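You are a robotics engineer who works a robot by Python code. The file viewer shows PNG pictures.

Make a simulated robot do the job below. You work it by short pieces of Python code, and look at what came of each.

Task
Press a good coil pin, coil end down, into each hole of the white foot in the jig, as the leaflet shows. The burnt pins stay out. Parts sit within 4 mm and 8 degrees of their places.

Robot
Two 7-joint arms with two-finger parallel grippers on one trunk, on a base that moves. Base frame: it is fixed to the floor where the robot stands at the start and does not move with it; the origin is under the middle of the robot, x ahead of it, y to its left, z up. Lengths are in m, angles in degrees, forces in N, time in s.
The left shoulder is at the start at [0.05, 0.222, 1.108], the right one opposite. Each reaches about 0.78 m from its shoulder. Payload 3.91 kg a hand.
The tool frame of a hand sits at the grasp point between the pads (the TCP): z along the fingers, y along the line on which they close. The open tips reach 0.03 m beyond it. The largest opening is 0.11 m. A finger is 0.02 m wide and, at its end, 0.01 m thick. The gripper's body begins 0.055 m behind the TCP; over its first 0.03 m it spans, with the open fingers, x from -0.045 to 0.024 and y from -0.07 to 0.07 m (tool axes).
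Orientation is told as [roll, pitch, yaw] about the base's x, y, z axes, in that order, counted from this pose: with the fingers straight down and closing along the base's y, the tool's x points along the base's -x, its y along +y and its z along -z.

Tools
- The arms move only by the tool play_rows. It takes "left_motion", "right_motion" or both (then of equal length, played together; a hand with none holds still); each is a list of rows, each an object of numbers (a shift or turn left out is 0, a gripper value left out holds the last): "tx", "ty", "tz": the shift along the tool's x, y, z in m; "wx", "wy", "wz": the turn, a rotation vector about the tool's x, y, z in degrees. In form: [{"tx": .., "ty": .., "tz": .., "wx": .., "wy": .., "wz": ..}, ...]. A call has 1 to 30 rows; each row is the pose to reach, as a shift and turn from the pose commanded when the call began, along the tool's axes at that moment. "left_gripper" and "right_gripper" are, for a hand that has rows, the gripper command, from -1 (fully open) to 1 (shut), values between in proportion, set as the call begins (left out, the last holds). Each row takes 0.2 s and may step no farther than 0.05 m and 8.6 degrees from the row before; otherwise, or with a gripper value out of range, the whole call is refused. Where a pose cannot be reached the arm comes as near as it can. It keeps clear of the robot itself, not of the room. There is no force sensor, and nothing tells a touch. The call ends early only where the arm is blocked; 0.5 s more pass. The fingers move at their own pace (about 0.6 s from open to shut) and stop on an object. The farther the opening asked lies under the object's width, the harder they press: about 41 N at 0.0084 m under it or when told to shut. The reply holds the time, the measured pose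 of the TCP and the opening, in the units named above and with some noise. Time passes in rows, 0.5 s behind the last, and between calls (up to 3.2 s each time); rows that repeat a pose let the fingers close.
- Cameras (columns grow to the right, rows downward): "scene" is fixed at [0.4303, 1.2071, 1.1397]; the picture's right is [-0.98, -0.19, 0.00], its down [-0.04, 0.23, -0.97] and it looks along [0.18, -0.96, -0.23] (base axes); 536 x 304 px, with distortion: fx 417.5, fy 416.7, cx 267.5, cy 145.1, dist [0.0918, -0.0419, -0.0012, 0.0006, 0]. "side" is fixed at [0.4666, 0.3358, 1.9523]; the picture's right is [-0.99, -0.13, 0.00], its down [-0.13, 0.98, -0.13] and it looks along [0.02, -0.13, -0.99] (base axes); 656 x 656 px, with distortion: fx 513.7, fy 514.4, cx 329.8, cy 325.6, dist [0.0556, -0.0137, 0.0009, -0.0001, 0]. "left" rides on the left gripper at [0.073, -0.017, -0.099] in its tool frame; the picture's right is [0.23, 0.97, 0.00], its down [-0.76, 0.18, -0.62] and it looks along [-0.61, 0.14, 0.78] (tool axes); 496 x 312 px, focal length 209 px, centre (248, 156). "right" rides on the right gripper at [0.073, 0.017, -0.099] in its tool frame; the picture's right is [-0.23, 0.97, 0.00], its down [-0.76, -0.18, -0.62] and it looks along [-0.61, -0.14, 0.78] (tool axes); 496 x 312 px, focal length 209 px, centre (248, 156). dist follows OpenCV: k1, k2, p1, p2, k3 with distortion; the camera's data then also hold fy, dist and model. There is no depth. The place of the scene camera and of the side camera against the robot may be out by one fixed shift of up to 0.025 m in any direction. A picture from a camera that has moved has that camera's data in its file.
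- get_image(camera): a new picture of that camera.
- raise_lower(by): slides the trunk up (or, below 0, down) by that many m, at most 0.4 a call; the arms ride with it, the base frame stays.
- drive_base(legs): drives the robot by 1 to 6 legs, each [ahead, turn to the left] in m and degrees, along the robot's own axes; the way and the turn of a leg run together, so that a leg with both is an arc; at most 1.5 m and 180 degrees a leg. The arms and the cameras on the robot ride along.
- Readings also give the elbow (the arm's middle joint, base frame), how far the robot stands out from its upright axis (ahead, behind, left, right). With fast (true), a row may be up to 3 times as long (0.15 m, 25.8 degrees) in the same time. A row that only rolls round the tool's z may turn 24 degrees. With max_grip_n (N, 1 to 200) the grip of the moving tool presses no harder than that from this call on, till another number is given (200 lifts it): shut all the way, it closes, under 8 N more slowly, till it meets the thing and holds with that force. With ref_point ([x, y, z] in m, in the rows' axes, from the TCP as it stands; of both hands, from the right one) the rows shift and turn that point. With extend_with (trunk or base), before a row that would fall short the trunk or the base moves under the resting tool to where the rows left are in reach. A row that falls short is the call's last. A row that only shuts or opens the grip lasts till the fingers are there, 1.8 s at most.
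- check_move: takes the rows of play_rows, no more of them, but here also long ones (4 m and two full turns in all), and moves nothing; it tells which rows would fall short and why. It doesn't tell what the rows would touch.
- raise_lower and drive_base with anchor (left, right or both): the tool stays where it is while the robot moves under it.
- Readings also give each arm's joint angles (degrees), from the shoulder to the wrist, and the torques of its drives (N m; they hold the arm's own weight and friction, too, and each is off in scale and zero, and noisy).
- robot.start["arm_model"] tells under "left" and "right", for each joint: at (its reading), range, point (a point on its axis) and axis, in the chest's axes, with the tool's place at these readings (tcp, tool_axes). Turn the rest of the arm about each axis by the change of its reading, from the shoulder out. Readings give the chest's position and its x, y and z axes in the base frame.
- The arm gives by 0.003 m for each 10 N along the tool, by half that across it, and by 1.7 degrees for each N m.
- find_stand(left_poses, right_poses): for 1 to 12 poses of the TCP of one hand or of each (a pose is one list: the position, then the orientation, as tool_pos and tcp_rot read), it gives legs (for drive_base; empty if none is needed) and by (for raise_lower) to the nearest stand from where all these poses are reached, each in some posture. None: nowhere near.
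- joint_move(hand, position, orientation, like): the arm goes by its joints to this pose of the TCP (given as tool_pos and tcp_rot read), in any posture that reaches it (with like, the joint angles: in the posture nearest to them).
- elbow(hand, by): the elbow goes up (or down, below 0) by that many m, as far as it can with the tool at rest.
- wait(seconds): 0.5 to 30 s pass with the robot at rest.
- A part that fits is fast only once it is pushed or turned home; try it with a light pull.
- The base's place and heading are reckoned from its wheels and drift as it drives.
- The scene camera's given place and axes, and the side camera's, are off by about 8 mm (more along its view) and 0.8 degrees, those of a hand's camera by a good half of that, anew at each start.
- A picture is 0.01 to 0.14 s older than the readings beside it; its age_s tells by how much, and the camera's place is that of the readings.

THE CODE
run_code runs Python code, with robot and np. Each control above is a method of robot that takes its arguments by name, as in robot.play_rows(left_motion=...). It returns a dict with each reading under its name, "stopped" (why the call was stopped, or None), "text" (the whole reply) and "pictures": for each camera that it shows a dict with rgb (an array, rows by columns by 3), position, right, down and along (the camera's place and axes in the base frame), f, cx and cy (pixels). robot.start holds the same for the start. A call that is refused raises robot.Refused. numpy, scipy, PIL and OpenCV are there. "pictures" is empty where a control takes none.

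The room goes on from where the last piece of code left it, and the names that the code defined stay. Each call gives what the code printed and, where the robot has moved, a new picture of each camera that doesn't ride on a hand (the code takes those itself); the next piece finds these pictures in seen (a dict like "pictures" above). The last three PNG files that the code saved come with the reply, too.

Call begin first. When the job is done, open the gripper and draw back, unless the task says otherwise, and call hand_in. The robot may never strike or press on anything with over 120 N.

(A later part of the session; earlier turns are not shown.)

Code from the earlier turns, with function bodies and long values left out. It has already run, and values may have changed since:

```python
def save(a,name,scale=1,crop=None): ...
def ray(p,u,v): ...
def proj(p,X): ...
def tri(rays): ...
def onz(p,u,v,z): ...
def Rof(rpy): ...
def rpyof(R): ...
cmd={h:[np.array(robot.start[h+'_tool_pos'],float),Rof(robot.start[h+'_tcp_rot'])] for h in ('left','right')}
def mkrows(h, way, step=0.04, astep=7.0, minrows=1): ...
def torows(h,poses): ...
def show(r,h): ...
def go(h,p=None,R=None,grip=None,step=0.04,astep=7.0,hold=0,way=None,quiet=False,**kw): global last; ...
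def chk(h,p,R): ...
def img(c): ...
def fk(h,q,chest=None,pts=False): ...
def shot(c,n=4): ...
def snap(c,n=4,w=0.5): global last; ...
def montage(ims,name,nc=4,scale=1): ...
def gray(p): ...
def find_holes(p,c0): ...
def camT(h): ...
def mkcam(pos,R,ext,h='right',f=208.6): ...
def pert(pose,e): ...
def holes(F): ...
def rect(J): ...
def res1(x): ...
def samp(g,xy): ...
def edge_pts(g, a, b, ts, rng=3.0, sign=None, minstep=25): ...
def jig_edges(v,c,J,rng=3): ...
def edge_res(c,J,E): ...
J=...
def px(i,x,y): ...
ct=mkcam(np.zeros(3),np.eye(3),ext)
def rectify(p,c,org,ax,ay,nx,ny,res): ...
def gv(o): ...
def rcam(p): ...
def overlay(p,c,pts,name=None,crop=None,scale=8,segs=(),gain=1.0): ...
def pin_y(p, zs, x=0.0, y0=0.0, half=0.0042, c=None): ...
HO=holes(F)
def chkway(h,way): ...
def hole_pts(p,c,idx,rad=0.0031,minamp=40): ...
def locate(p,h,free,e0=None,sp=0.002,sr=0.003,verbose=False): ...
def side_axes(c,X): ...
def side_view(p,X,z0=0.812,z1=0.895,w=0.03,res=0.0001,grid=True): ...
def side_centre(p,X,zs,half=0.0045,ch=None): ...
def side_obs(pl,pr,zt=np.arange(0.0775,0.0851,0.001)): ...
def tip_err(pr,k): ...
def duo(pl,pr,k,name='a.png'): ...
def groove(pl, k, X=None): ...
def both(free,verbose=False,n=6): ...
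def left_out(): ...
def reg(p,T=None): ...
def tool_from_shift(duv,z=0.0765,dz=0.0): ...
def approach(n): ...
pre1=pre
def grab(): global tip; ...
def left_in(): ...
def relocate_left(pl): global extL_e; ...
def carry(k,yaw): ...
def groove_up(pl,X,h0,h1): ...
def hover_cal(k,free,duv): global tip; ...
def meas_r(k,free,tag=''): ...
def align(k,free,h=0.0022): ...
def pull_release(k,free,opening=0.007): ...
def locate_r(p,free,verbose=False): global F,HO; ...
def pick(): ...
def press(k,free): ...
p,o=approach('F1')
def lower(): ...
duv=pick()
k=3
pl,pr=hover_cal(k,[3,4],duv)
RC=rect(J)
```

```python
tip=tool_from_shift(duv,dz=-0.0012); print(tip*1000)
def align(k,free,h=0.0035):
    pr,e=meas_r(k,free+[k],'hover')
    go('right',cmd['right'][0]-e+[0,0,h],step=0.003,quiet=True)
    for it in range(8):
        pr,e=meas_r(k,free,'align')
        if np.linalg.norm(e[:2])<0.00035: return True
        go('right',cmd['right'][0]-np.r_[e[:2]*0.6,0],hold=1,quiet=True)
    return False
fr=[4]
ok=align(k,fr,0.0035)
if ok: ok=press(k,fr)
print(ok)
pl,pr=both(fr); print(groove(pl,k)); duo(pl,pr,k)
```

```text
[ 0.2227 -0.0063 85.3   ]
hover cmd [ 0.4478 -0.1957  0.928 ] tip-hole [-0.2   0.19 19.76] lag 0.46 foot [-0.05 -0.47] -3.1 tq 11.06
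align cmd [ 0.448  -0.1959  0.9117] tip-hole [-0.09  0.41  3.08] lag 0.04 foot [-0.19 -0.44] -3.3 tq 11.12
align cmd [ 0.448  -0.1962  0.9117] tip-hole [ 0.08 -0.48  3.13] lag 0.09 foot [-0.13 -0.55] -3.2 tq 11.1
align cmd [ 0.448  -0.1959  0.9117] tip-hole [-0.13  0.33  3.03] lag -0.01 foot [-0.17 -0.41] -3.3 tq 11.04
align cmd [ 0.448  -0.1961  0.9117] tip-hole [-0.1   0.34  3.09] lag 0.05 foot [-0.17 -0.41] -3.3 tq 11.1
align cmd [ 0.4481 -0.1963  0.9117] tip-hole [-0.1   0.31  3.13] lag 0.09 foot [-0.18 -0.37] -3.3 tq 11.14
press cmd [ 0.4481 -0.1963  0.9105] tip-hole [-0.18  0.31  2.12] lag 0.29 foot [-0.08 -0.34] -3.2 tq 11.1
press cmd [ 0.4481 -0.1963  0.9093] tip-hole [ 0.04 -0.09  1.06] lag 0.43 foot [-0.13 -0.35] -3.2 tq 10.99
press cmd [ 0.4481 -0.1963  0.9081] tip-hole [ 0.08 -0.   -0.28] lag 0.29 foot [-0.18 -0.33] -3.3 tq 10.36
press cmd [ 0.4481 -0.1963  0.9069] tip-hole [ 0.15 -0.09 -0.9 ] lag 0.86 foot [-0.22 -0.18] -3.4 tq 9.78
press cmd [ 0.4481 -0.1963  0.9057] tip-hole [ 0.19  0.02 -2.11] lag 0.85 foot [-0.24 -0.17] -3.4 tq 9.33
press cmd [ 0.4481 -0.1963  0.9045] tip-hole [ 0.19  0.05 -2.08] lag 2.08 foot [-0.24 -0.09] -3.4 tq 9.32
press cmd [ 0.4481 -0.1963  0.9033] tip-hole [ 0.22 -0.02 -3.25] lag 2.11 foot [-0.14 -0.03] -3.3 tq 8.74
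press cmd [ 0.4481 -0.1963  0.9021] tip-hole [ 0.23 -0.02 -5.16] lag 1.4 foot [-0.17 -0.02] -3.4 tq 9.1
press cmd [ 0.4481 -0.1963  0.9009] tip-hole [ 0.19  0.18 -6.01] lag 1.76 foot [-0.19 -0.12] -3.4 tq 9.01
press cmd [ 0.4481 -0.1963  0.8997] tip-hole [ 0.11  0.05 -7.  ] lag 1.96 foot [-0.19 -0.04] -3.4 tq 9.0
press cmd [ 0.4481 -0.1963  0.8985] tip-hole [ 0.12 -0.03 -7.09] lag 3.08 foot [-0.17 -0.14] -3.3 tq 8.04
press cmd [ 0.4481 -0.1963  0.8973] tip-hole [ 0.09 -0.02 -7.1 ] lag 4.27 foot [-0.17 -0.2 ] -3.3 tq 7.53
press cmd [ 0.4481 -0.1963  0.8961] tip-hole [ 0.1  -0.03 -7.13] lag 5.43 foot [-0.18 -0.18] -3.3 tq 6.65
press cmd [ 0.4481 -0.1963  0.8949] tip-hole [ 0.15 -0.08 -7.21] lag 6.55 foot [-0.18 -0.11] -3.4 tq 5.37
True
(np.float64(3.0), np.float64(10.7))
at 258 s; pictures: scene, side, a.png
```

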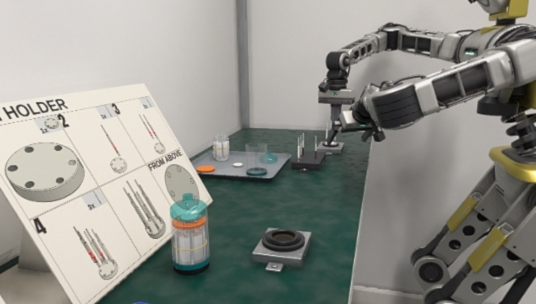

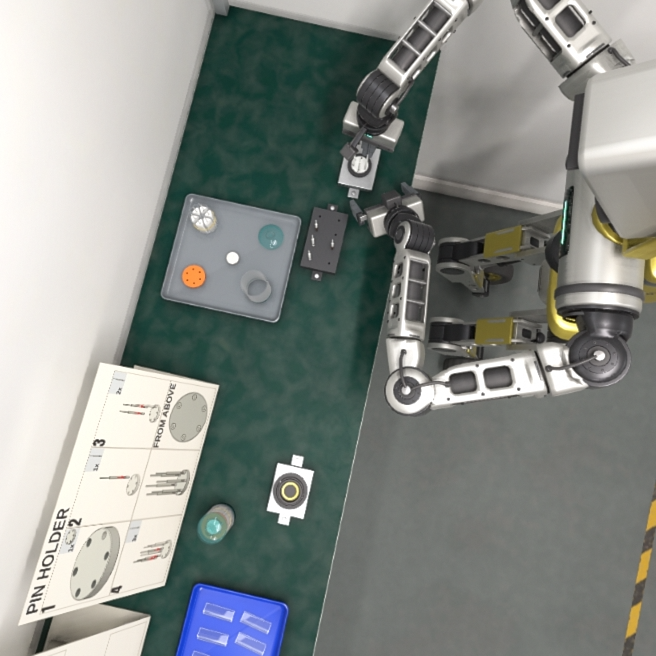

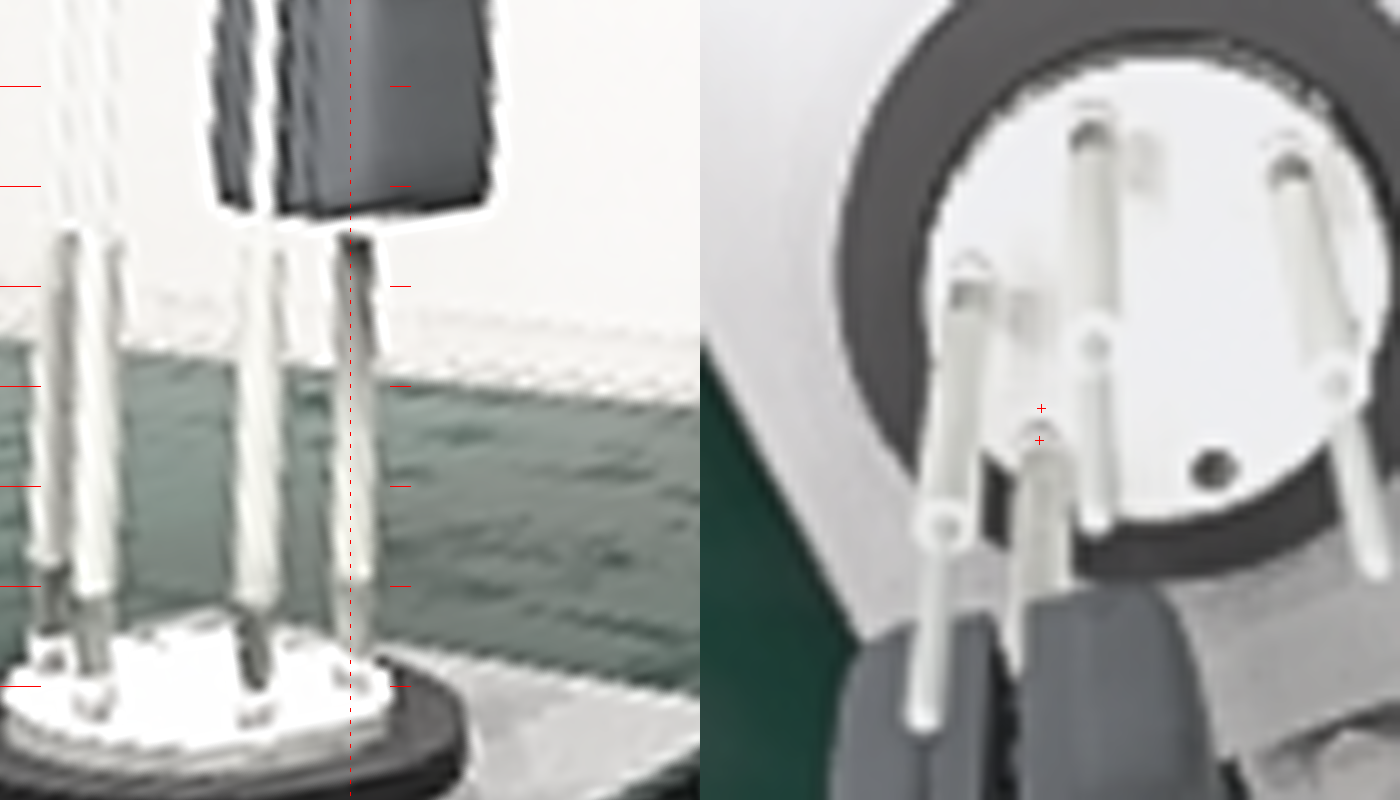

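```python
pl,pr=pull_release(k,[4])
locate_r(pr,[4],True)
```

```text
home  cmd [ 0.4481 -0.1963  0.8949] tip-hole [ 0.1  -0.18 -7.33] lag 6.43 foot [-0.23  0.01] -3.5 tq 5.87
down  cmd [ 0.4481 -0.1963  0.9011] tip-hole [ 0.    0.   -7.06] lag 0.57 foot [ 0.1  -0.08] -3.1 tq 9.79
right t 271.5 pos [0.449, -0.198, 0.9019] rot [0.0, 0.0, -105.0] gap 0.0069 q [105.1, 43.6, -113.9, 101.9, -81.8, 74.9, -20.1] chest z 1.1133 | stopped None
right t 273.3 pos [0.449, -0.1961, 0.9363] rot [0.0, 0.0, -105.0] gap 0.0069 q [109.5, 43.8, -113.0, 101.9, -77.9, 78.4, -21.0] chest z 1.1128 | stopped None
groove (np.float64(3.5), np.float64(11.3)) (np.float64(5.5), np.float64(13.5)) (np.float64(3.3), np.float64(11.1))
e [ 0.0429 -0.3096 -0.4153] [0.0812 0.038  0.0234] foot shift [0.194  0.0222] turn -2.9566688731262993 {4: [-0.0, 0.0]} [9, 10, 7, 12]
at 274 s; pictures: scene, side, a.png, b.png
```

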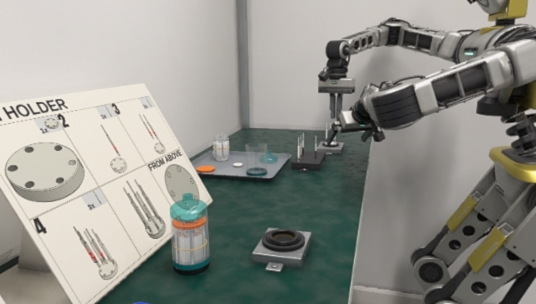

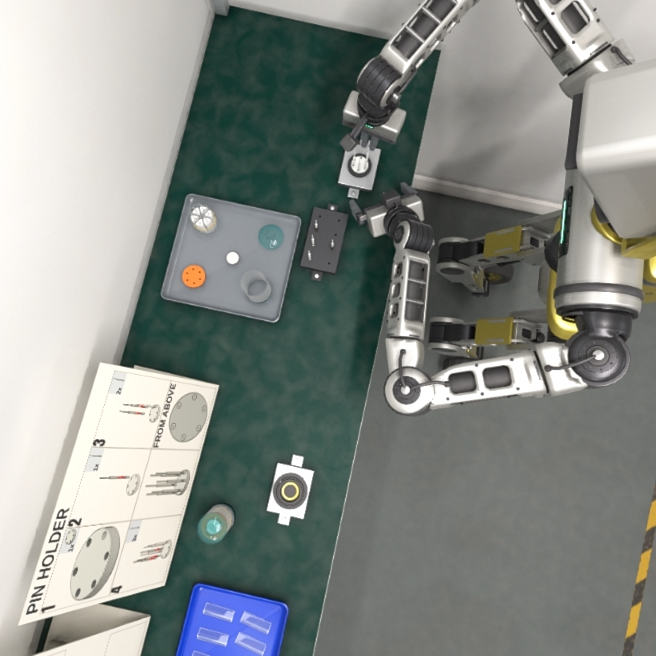

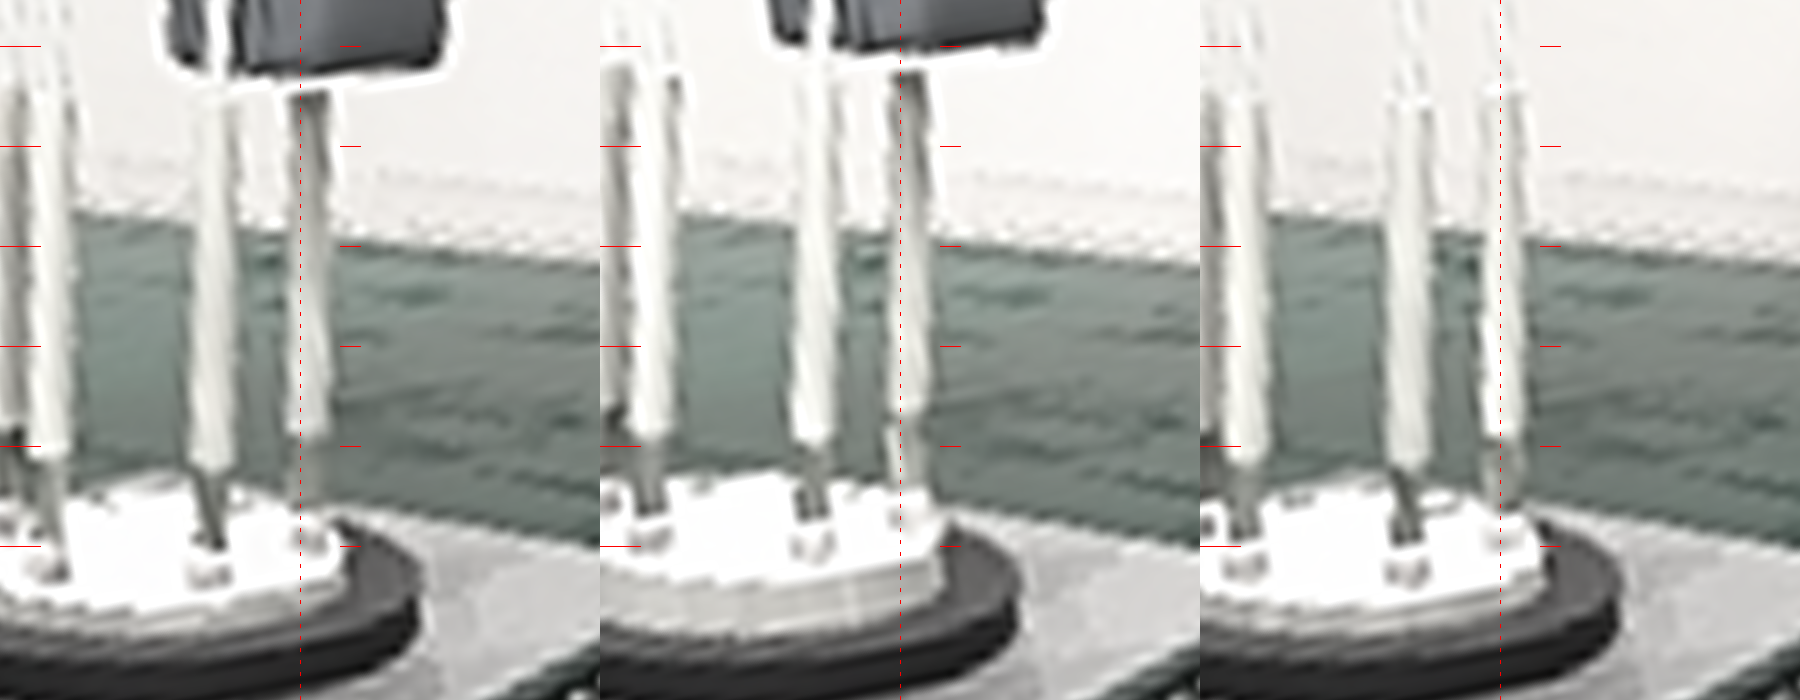

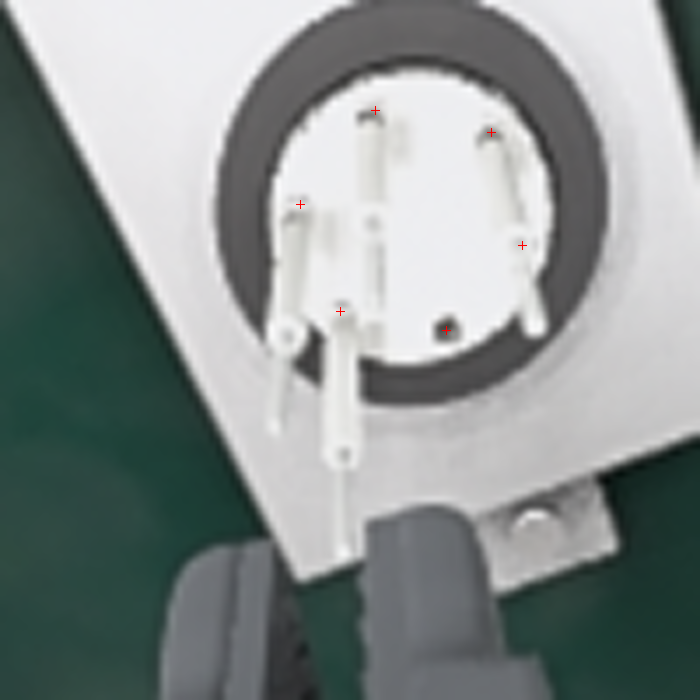

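```python
left_out()
p,o=approach('F3')
overlay(p,ct,[[0,0,z+0.0325] for z in (0.0095,0.034,0.077)],'b.png',(190,50,320,170),6)
```

```text
left t 275.7 pos [0.3285, 0.0556, 0.9257] rot [0.1, -45.1, -63.1] gap 0.1101 q [76.0, 56.9, -89.8, 141.8, -124.8, 48.0, -149.7] chest z 1.1141 | stopped None
right t 280.6 pos [0.5423, 0.0117, 0.9302] rot [0.2, 0.0, -4.6] gap 0.0163 q [96.0, -0.3, -101.0, 51.9, -78.3, 85.0, -124.3] chest z 1.1144 | stopped None
[-0.6835 -0.7452 -0.8081 -0.6941 -0.7687 -0.8192] [2.5354 2.3462 2.5582 4.2939 4.1996 4.0959]
at 281 s; pictures: scene, side, b.png
```

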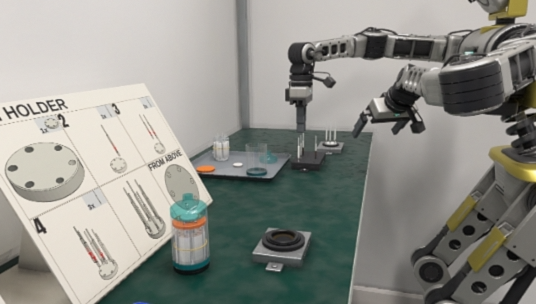

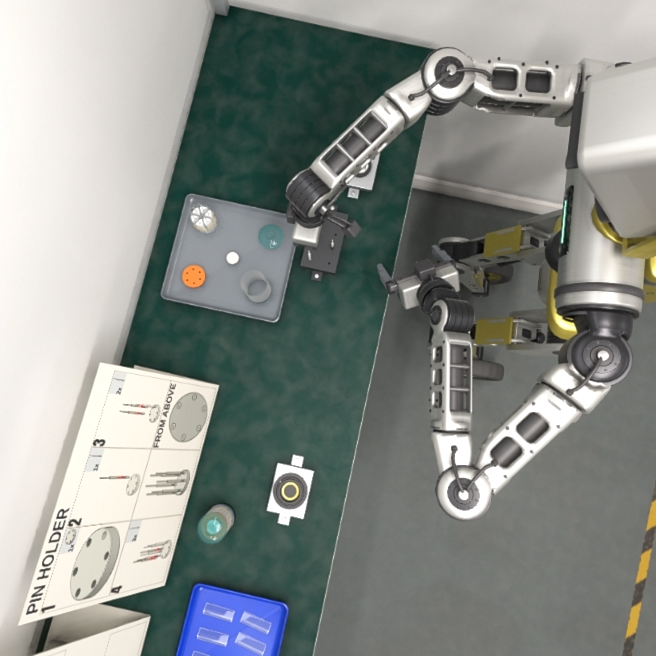

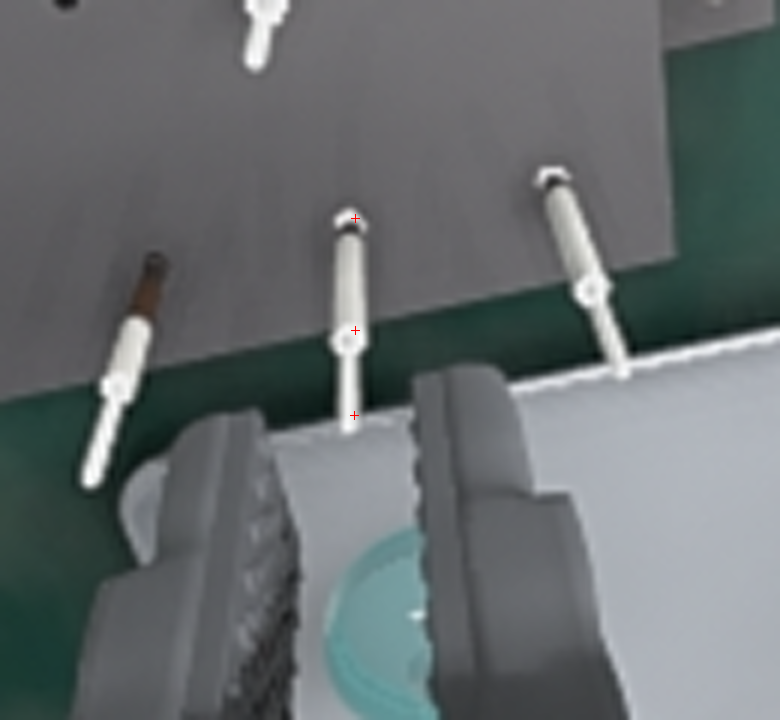

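```python
duv=pick()
```

```text
[0.5424 0.0114 0.8975] y [-1.   -1.14 -1.12 -1.21 -1.19 -1.2  -1.15 -1.12] reg [-1.8534  0.6133] 10.5 [ 0.1098 -1.7658 86.5   ]
[0.5423 0.0108 0.8975] y [-0.08 -0.18 -0.23 -0.14 -0.14 -0.2  -0.16 -0.14] reg [-0.7353  0.0963] 10.2 [ 0.3571 -0.6993 86.5   ]
right t 285.7 pos [0.5436, 0.0089, 0.8981] rot [0.2, 0.0, -4.6] gap 0.0006 q [92.8, -0.6, -102.3, 51.3, -79.9, 82.1, -124.6] chest z 1.1144 | stopped None
closed reg [ 0.004  -0.2709] 9.5289225580786 [ 0.543   0.0092 86.5   ]
right t 288.8 pos [0.5425, 0.0107, 0.9471] rot [0.2, 0.0, -4.6] gap 0.0006 q [97.5, -0.3, -99.9, 51.7, -77.9, 86.8, -124.4] chest z 1.1144 | stopped None
lifted y [-0.0609  0.0261  0.0111]
lifted reg [-0.0531 -0.4417] 24.822591290835334 [ 0.7077 -0.0044 86.5   ]
at 289 s; pictures: scene, side, a.png
```

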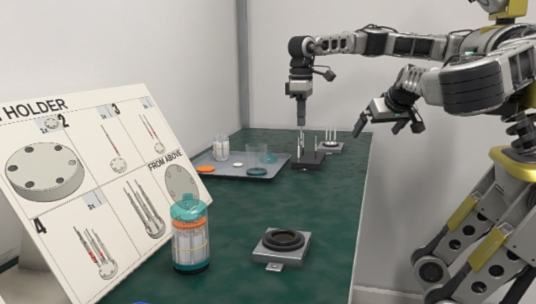

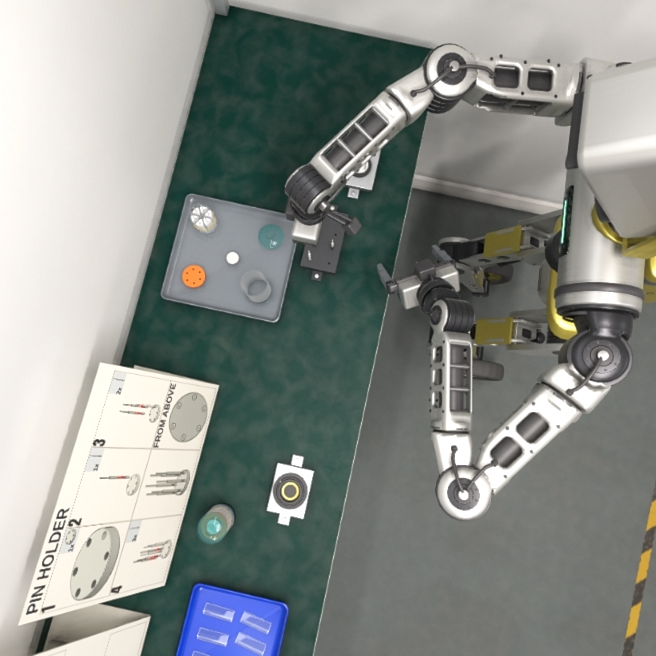

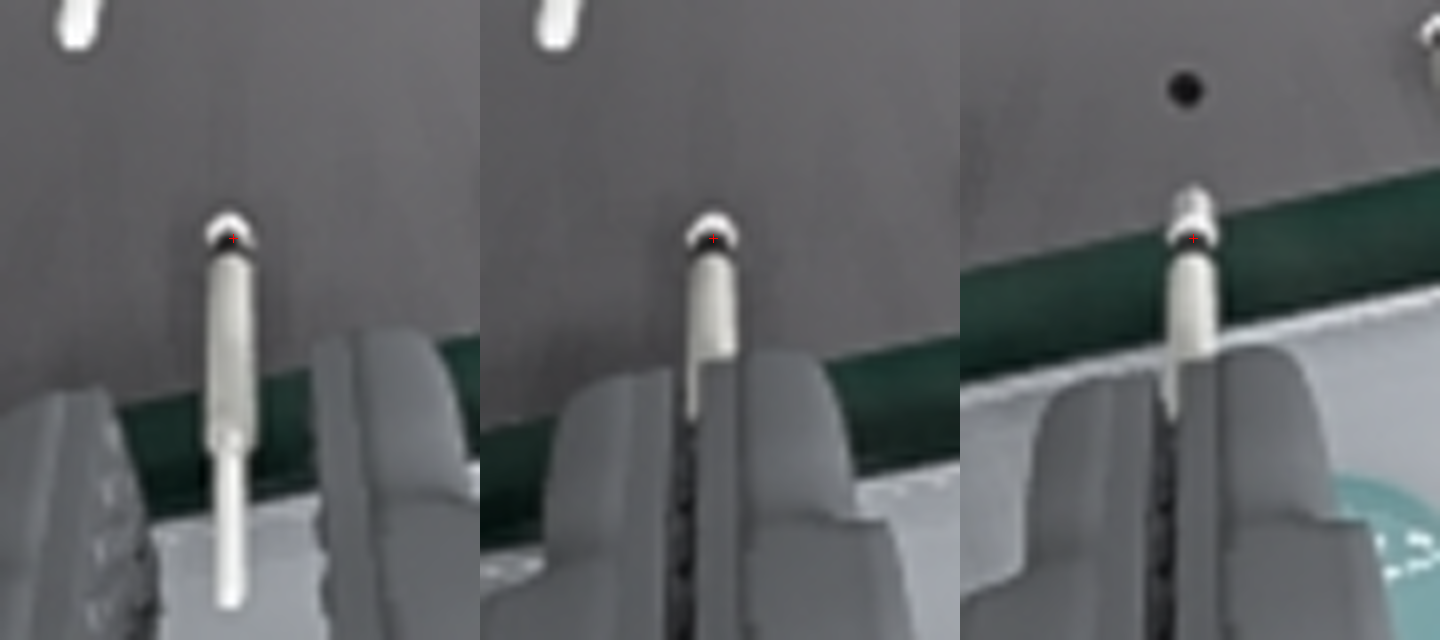

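```python
k=4
carry(k,-45)
left_in()
go('right',np.r_[HO[k,:2],0.928],step=0.004)
pl,pr=hover_cal(k,[4,5],duv); print(pr['nE'],pr['e'][:3]*1000)
duo(pl,pr,k)
overlay(pr,pr['cam'],list(HO),'b.png',(170,20,330,180),6,[(RC[j],RC[(j+1)%4]) for j in range(4)]);
```

```text
right t 294.3 pos [0.4608, -0.2065, 0.9356] rot [-0.1, 0.2, -45.1] gap 0.0006 q [104.9, 44.7, -107.2, 98.5, -80.3, 82.1, -83.4] chest z 1.1115 | stopped None
left t 295.3 pos [0.3612, -0.0095, 0.9124] rot [0.0, -45.0, -63.0] gap 0.1101 q [74.7, 40.1, -89.1, 130.6, -129.1, 51.9, -144.2] chest z 1.1115 | stopped None
left t 296.8 pos [0.4029, -0.097, 0.8695] rot [0.0, -44.9, -63.0] gap 0.1101 q [71.1, 21.1, -91.1, 109.8, -133.5, 49.3, -144.6] chest z 1.1115 | stopped None
right t 297.5 pos [0.461, -0.2048, 0.9283] rot [-0.1, 0.2, -45.1] gap 0.0006 q [104.2, 44.6, -107.5, 98.6, -80.9, 81.3, -83.2] chest z 1.1115 | stopped None
left inliers 39 [-0.4384 -1.2969  0.7187] [-0.0318 -0.1192  0.5103]
tip-hole [-0.1784  1.1968 17.8205] groove 35.720457325881235 dz 0.49999999999987554 foot [0.0202 0.0127] -1.9262031950263776 {4: [-0.05, -0.03], 5: [0.07, 0.04]}
tip [ 0.4141 -0.0473 87.    ]
side offs [[ 2.7531  3.1734     nan  2.8081 -3.3368 -3.245 ]
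 [ 2.8387  2.5814     nan  2.8042  0.7681  0.873 ]]
[6, 11, 8, 10] [ 0.3939  0.6772 -0.2715]
at 298 s; pictures: scene, side, a.png, b.png
```

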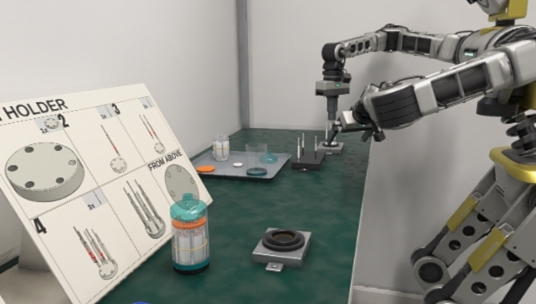

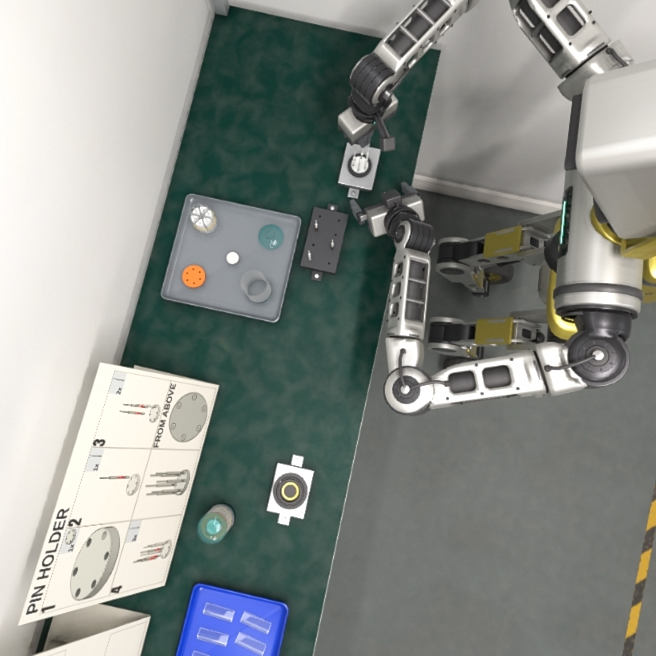

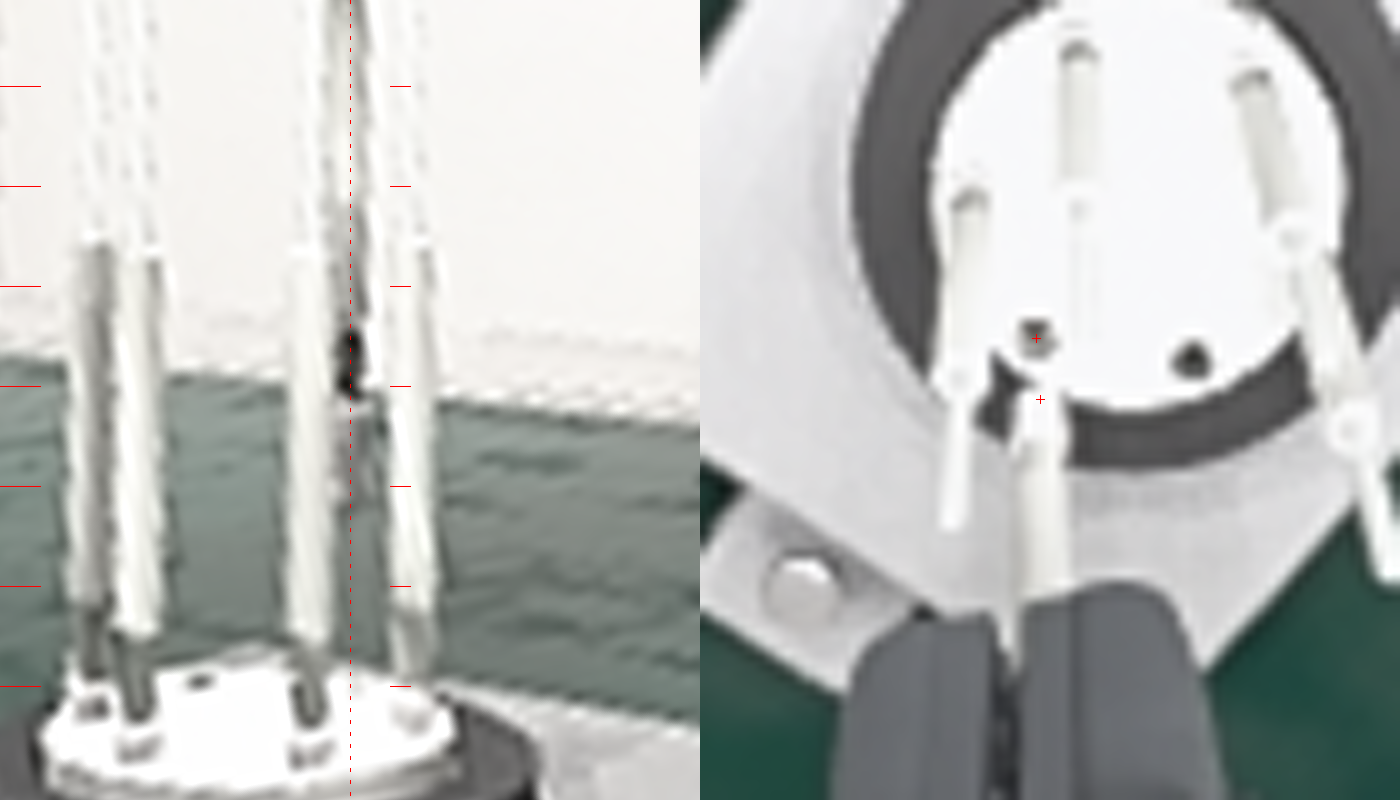

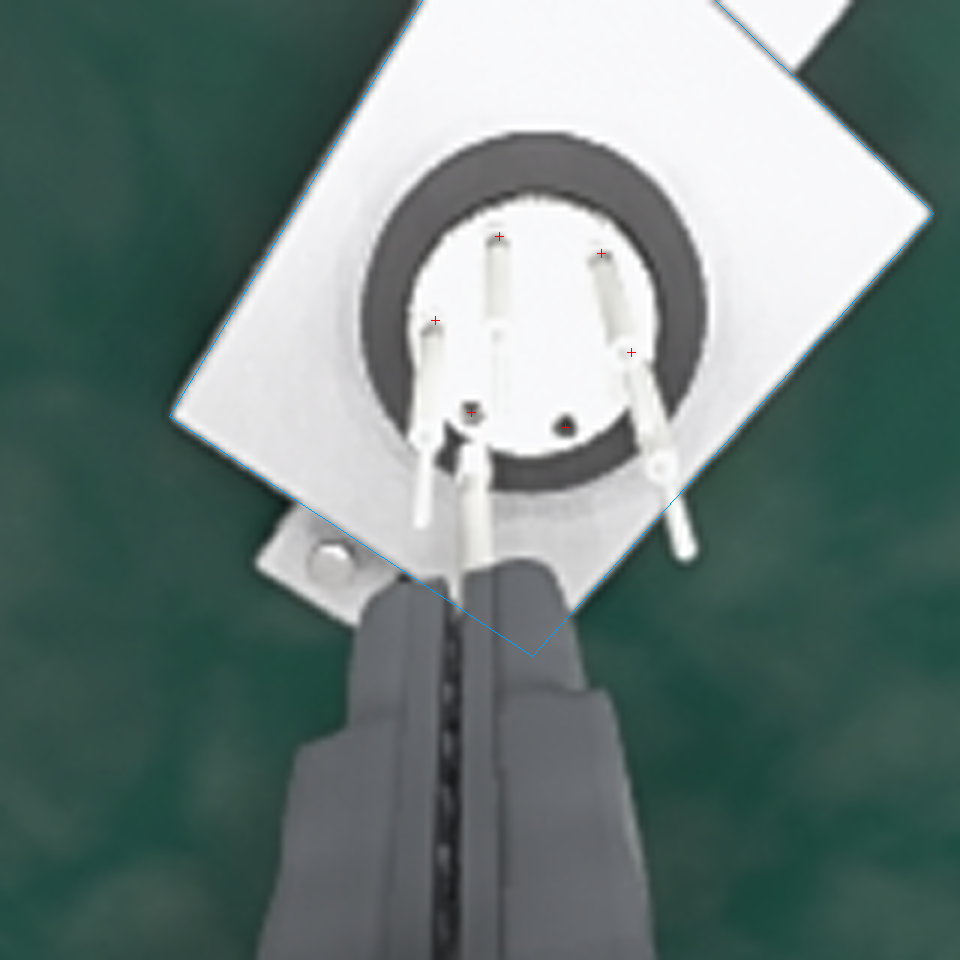

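```python
fr=[5]
ok=align(k,fr,0.0035)
if ok: ok=press(k,fr)
print(ok)
pl,pr=both(fr); print(groove(pl,k)); duo(pl,pr,k)
```

```text
hover cmd [ 0.4603 -0.205   0.928 ] tip-hole [-0.06  1.03 17.53] lag -0.06 foot [ 0.   -0.05] -1.5 tq 11.37
align cmd [ 0.4604 -0.206   0.914 ] tip-hole [ 0.01 -0.66  3.37] lag -0.19 foot [-0.1  -0.04] -1.6 tq 11.57
align cmd [ 0.4604 -0.2056  0.914 ] tip-hole [-0.32  0.41  2.35] lag -1.22 foot [-0.   -0.12] -1.6 tq 11.31
align cmd [ 0.4606 -0.2059  0.914 ] tip-hole [-0.14 -0.28  2.88] lag -0.69 foot [-0.05 -0.03] -1.5 tq 11.4
press cmd [ 0.4606 -0.2059  0.9128] tip-hole [-0.12 -0.24  1.88] lag -0.49 foot [-0.12 -0.04] -1.6 tq 11.35
press cmd [ 0.4606 -0.2059  0.9116] tip-hole [ 0.25 -0.26  0.43] lag -0.74 foot [-0.27 -0.04] -1.7 tq 11.39
press cmd [ 0.4606 -0.2059  0.9104] tip-hole [ 0.28 -0.32 -0.27] lag -0.24 foot [-0.39  0.06] -1.7 tq 11.03
press cmd [ 0.4606 -0.2059  0.9092] tip-hole [ 0.25 -0.25 -1.31] lag -0.08 foot [-0.4   0.03] -1.8 tq 10.73
press cmd [ 0.4606 -0.2059  0.908 ] tip-hole [ 0.21 -0.23 -2.04] lag 0.4 foot [-0.37  0.08] -1.7 tq 10.19
press cmd [ 0.4606 -0.2059  0.9068] tip-hole [ 0.28 -0.16 -2.32] lag 1.32 foot [-0.41  0.14] -1.6 tq 9.85
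press cmd [ 0.4606 -0.2059  0.9056] tip-hole [ 0.26 -0.12 -3.26] lag 1.58 foot [-0.28  0.29] -1.4 tq 9.62
press cmd [ 0.4606 -0.2059  0.9044] tip-hole [ 0.28 -0.08 -3.77] lag 2.27 foot [-0.25  0.37] -1.2 tq 9.25
press cmd [ 0.4606 -0.2059  0.9032] tip-hole [ 0.4  -0.16 -4.75] lag 2.49 foot [-0.17  0.45] -1.1 tq 8.93
press cmd [ 0.4606 -0.2059  0.902 ] tip-hole [ 0.38 -0.07 -6.23] lag 2.21 foot [-0.08  0.41] -1.1 tq 9.33
press cmd [ 0.4606 -0.2059  0.9008] tip-hole [ 0.33 -0.16 -7.76] lag 1.88 foot [-0.06  0.51] -0.9 tq 9.3
press cmd [ 0.4606 -0.2059  0.8996] tip-hole [ 0.32 -0.1  -8.12] lag 2.71 foot [0.01 0.48] -0.9 tq 9.14
press cmd [ 0.4606 -0.2059  0.8984] tip-hole [ 0.19 -0.2  -8.14] lag 3.89 foot [0.1  0.58] -0.7 tq 8.33
press cmd [ 0.4606 -0.2059  0.8972] tip-hole [ 0.18 -0.14 -8.22] lag 5.02 foot [0.08 0.5 ] -0.8 tq 7.44
press cmd [ 0.4606 -0.2059  0.896 ] tip-hole [ 0.22 -0.05 -8.28] lag 6.15 foot [0.1  0.42] -0.9 tq 6.97
True
(np.float64(3.0), np.float64(10.4))
at 318 s; pictures: scene, side, a.png
```

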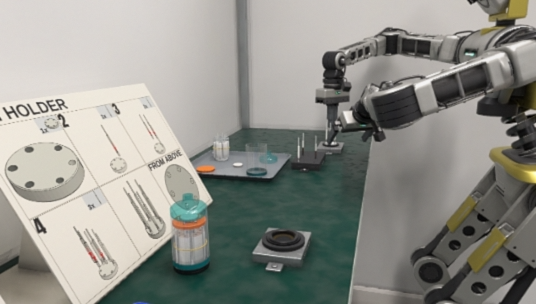

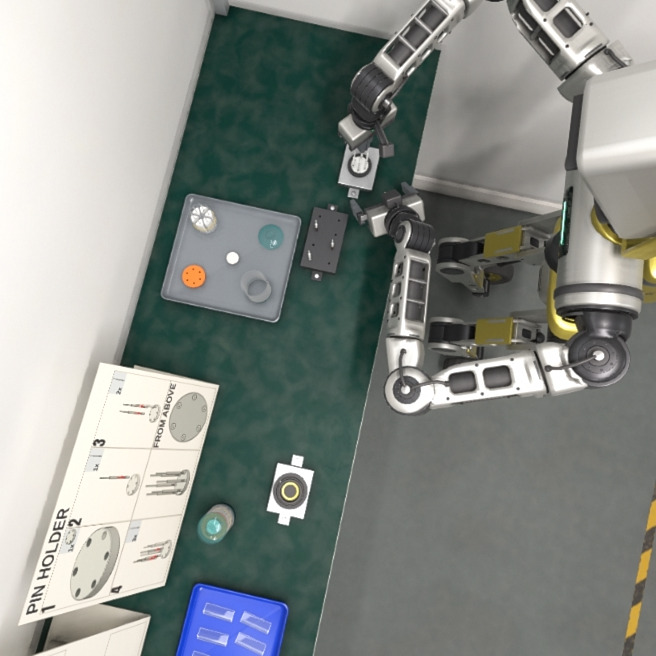

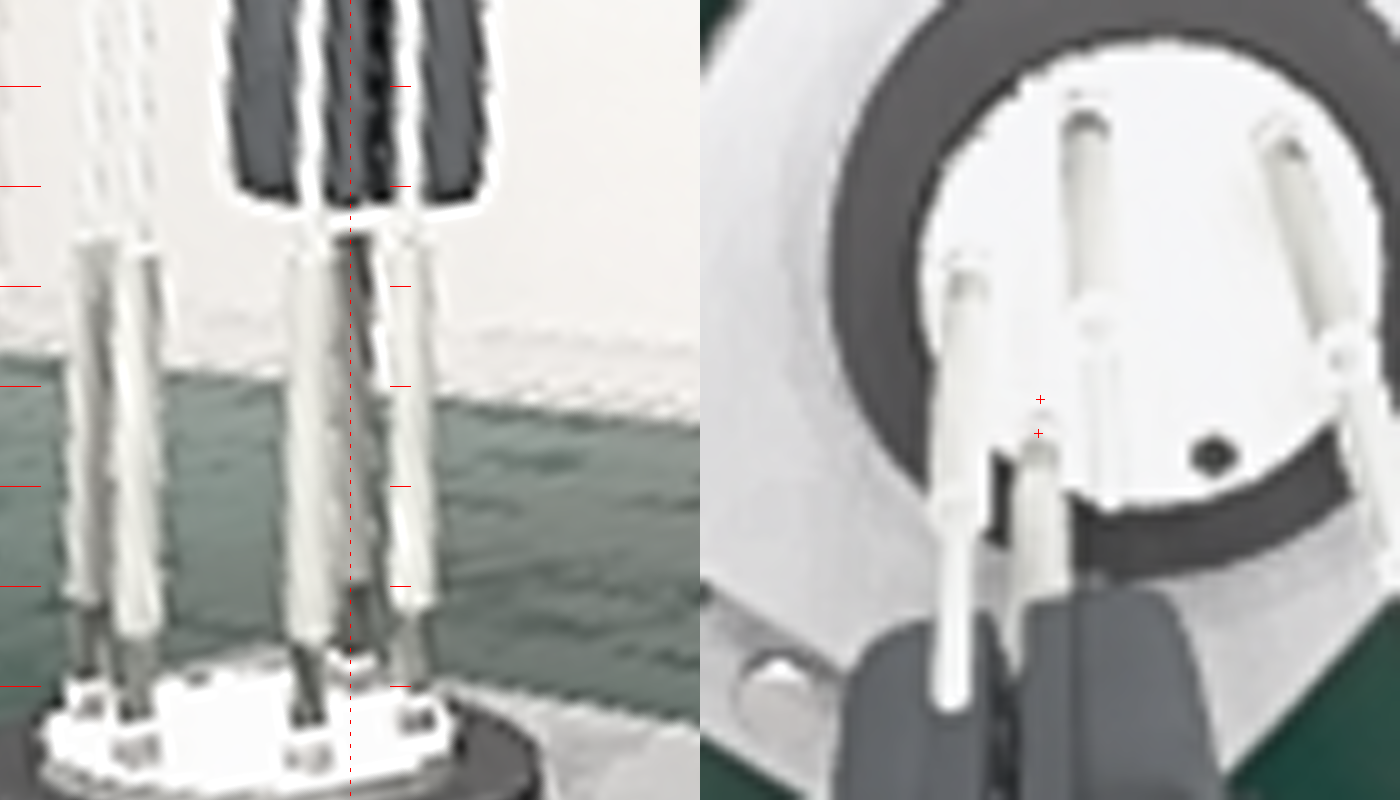

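```python
pl,pr=pull_release(k,[5])
locate_r(pr,[5],True)
```

```text
home  cmd [ 0.4606 -0.2059  0.896 ] tip-hole [ 0.22 -0.06 -8.3 ] lag 6.13 foot [0.1  0.43] -0.9 tq 6.92
down  cmd [ 0.4606 -0.2059  0.9018] tip-hole [ 0.13  0.06 -8.14] lag 0.47 foot [-0.5 -0.2] -1.5 tq 10.32
right t 324.3 pos [0.4602, -0.2064, 0.9024] rot [-0.1, 0.0, -45.1] gap 0.0071 q [101.6, 44.5, -109.4, 98.9, -83.5, 77.7, -82.6] chest z 1.1131 | stopped None
right t 326.1 pos [0.4606, -0.2071, 0.9369] rot [-0.1, 0.0, -45.1] gap 0.0071 q [104.8, 45.0, -107.2, 99.0, -80.7, 81.9, -83.1] chest z 1.1131 | stopped None
groove (np.float64(3.2), np.float64(10.6)) (np.float64(4.7), np.float64(11.8)) (np.float64(3.3), np.float64(10.8))
e [ 0.1161  0.0473 -0.7747] [0.0319 0.0199 0.0396] foot shift [-0.5038 -0.202 ] turn -1.5417451564012146 {5: [0.0, -0.0]} [9, 10, 7, 9]
at 327 s; pictures: scene, side, a.png, b.png
```

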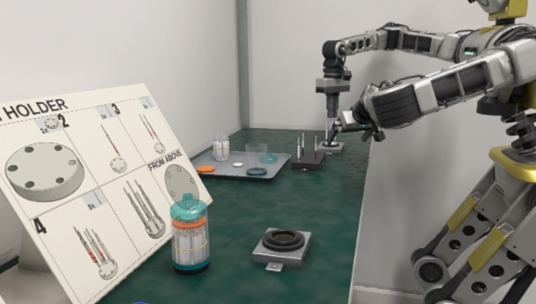

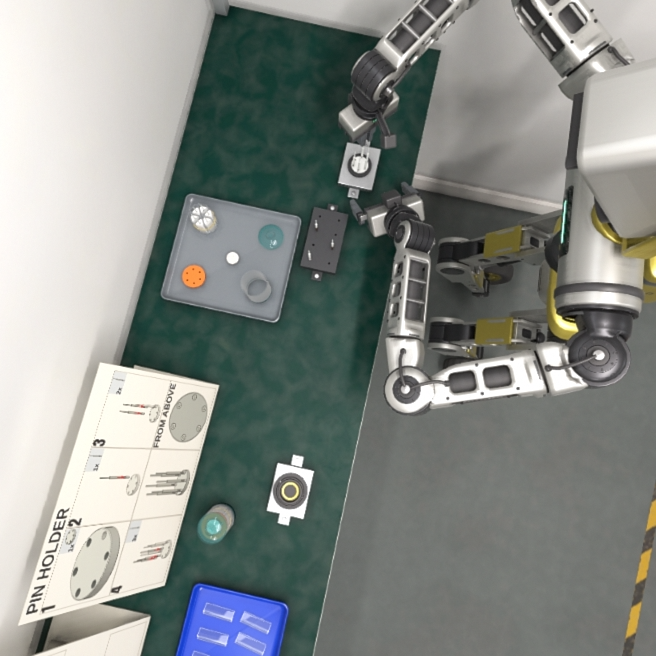

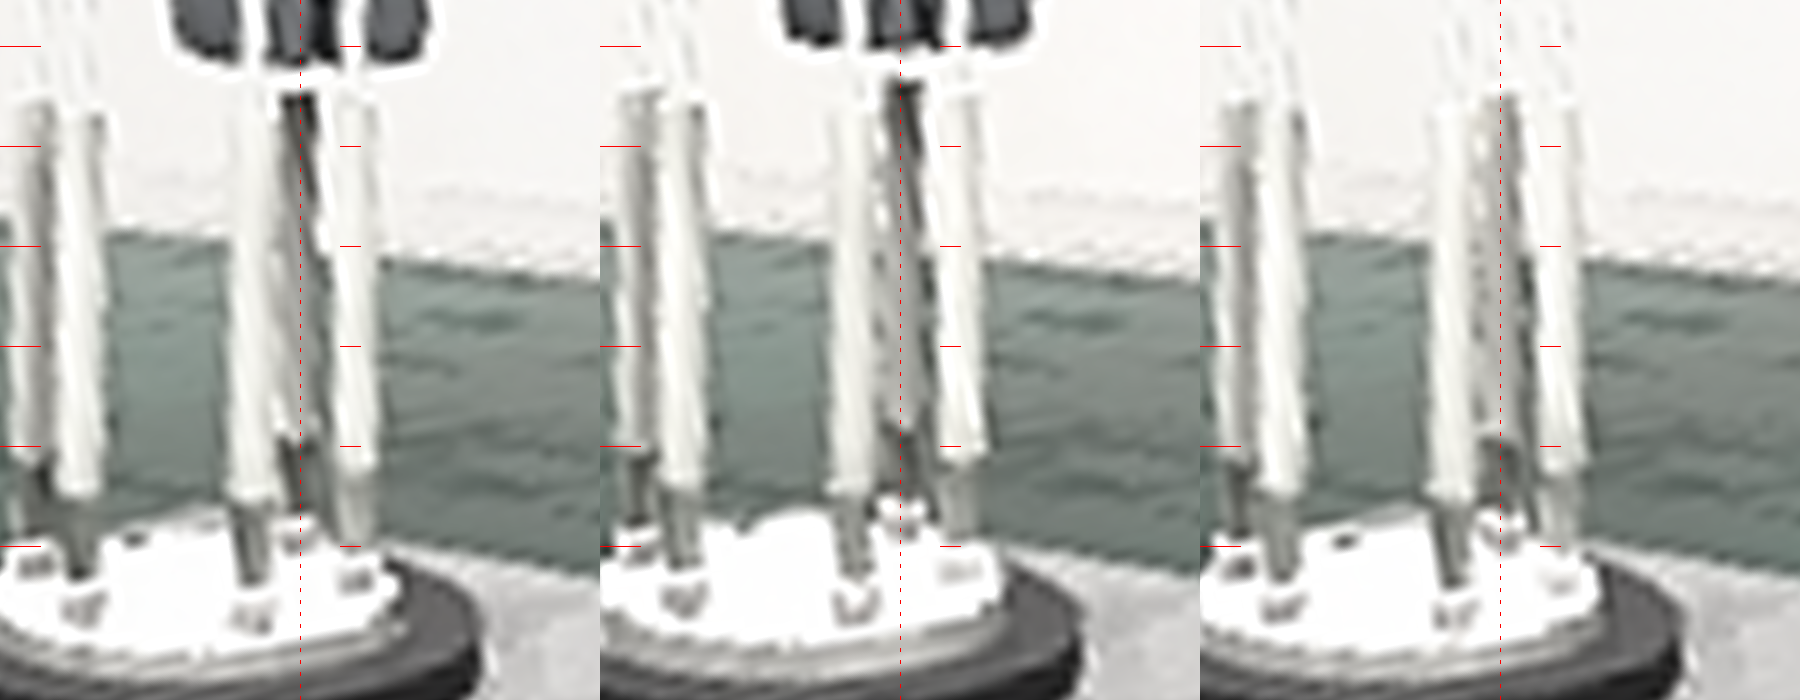

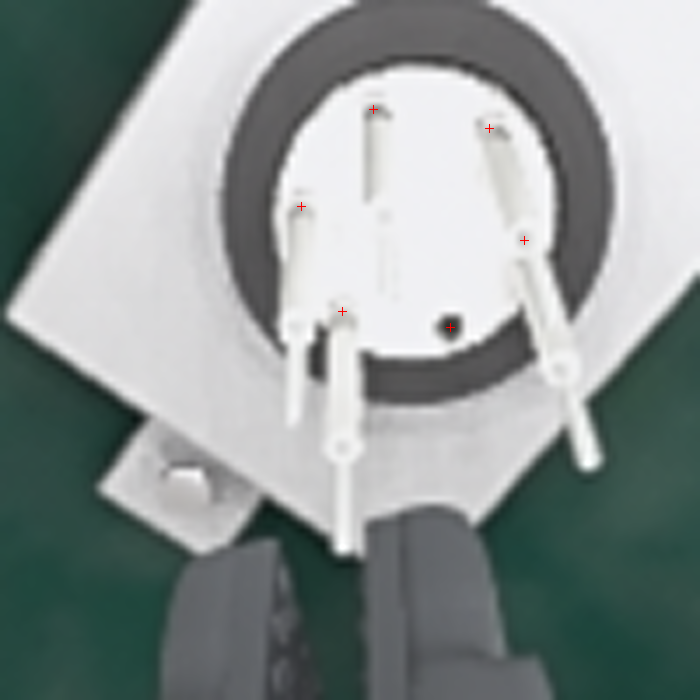

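```python
left_out()
p,o=approach('F4')
overlay(p,ct,[[0,0,z+0.0325] for z in (0.0095,0.034,0.077)],'b.png',(190,50,320,170),6);
```

```text
left t 328.4 pos [0.3277, 0.0563, 0.9274] rot [0.0, -45.1, -63.1] gap 0.1101 q [75.4, 57.1, -88.7, 142.2, -124.3, 48.5, -149.9] chest z 1.1131 | stopped None
right t 332.2 pos [0.5449, 0.0436, 0.929] rot [-0.1, -0.4, -4.8] gap 0.0161 q [94.8, -8.6, -100.4, 41.1, -78.9, 86.3, -126.3] chest z 1.1135 | stopped None
[-0.5878 -0.5536 -0.5826 -0.512  -0.5044 -0.4657] [2.6387 2.6484 2.6194 4.313  4.352  4.3347]
at 333 s; pictures: scene, side, b.png
```

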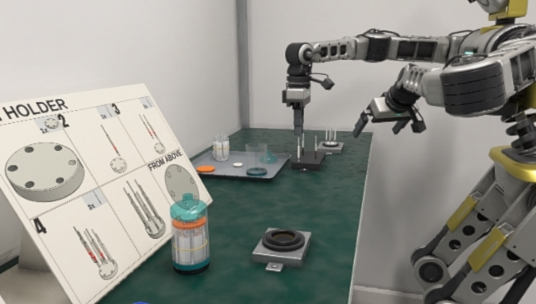

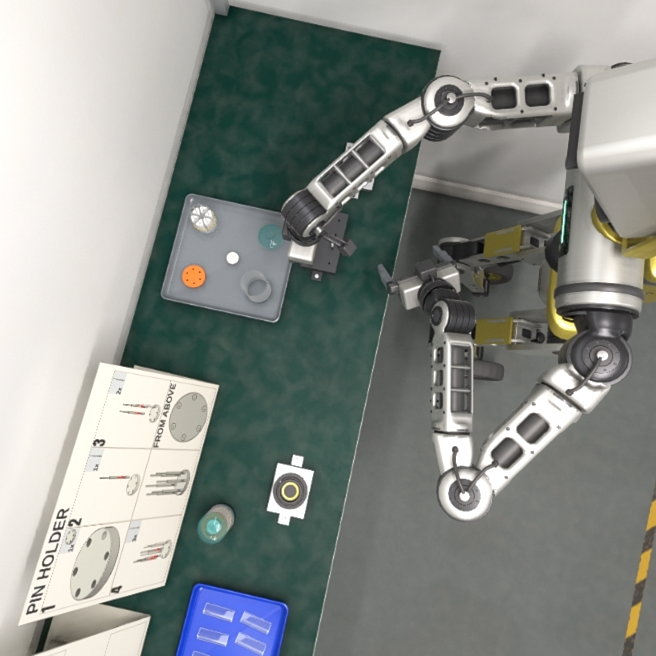

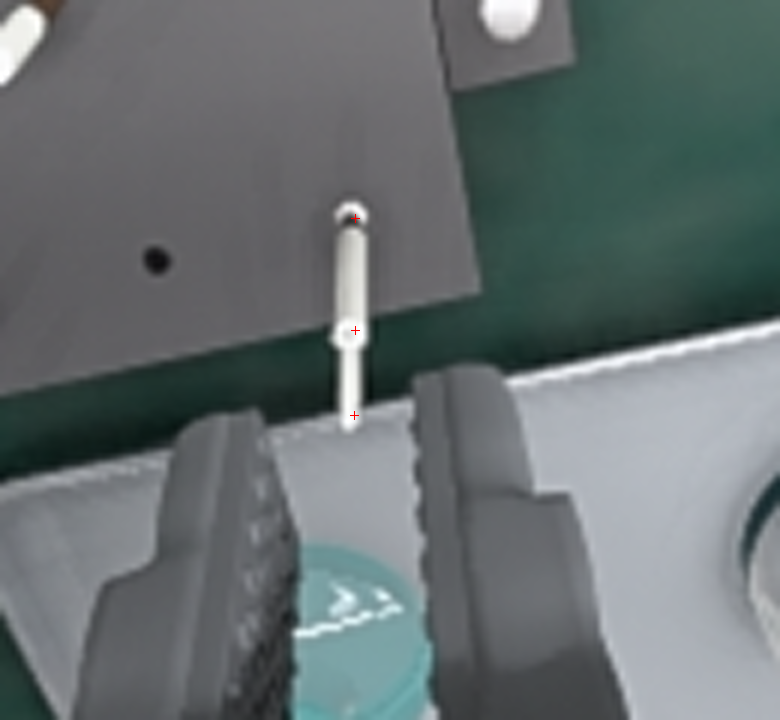

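```python
duv=pick()
```

```text
[0.5454 0.0453 0.8975] y [-0.07 -0.18 -0.15  0.    0.05  0.04  0.16  0.28] reg [-0.2078  0.8135] 8.2 [-0.3939 -0.3964 86.5   ]
right t 336.4 pos [0.5452, 0.0434, 0.8972] rot [-0.1, -0.4, -4.8] gap 0.0007 q [91.6, -8.6, -101.7, 41.1, -80.3, 83.3, -126.2] chest z 1.1134 | stopped None
closed reg [-0.0019  0.3394] 12.35663981036159 [-0.0056 -0.1217 86.5   ]
right t 339.5 pos [0.546, 0.0445, 0.9469] rot [0.0, -0.4, -5.0] gap 0.0007 q [96.4, -9.0, -99.3, 40.0, -78.4, 88.2, -126.8] chest z 1.1134 | stopped None
lifted y [0.051  0.027  0.1246]
lifted reg [-0.      0.1088] 26.342681558511067 [ 0.202  -0.0725 86.5   ]
at 340 s; pictures: scene, side, a.png
```

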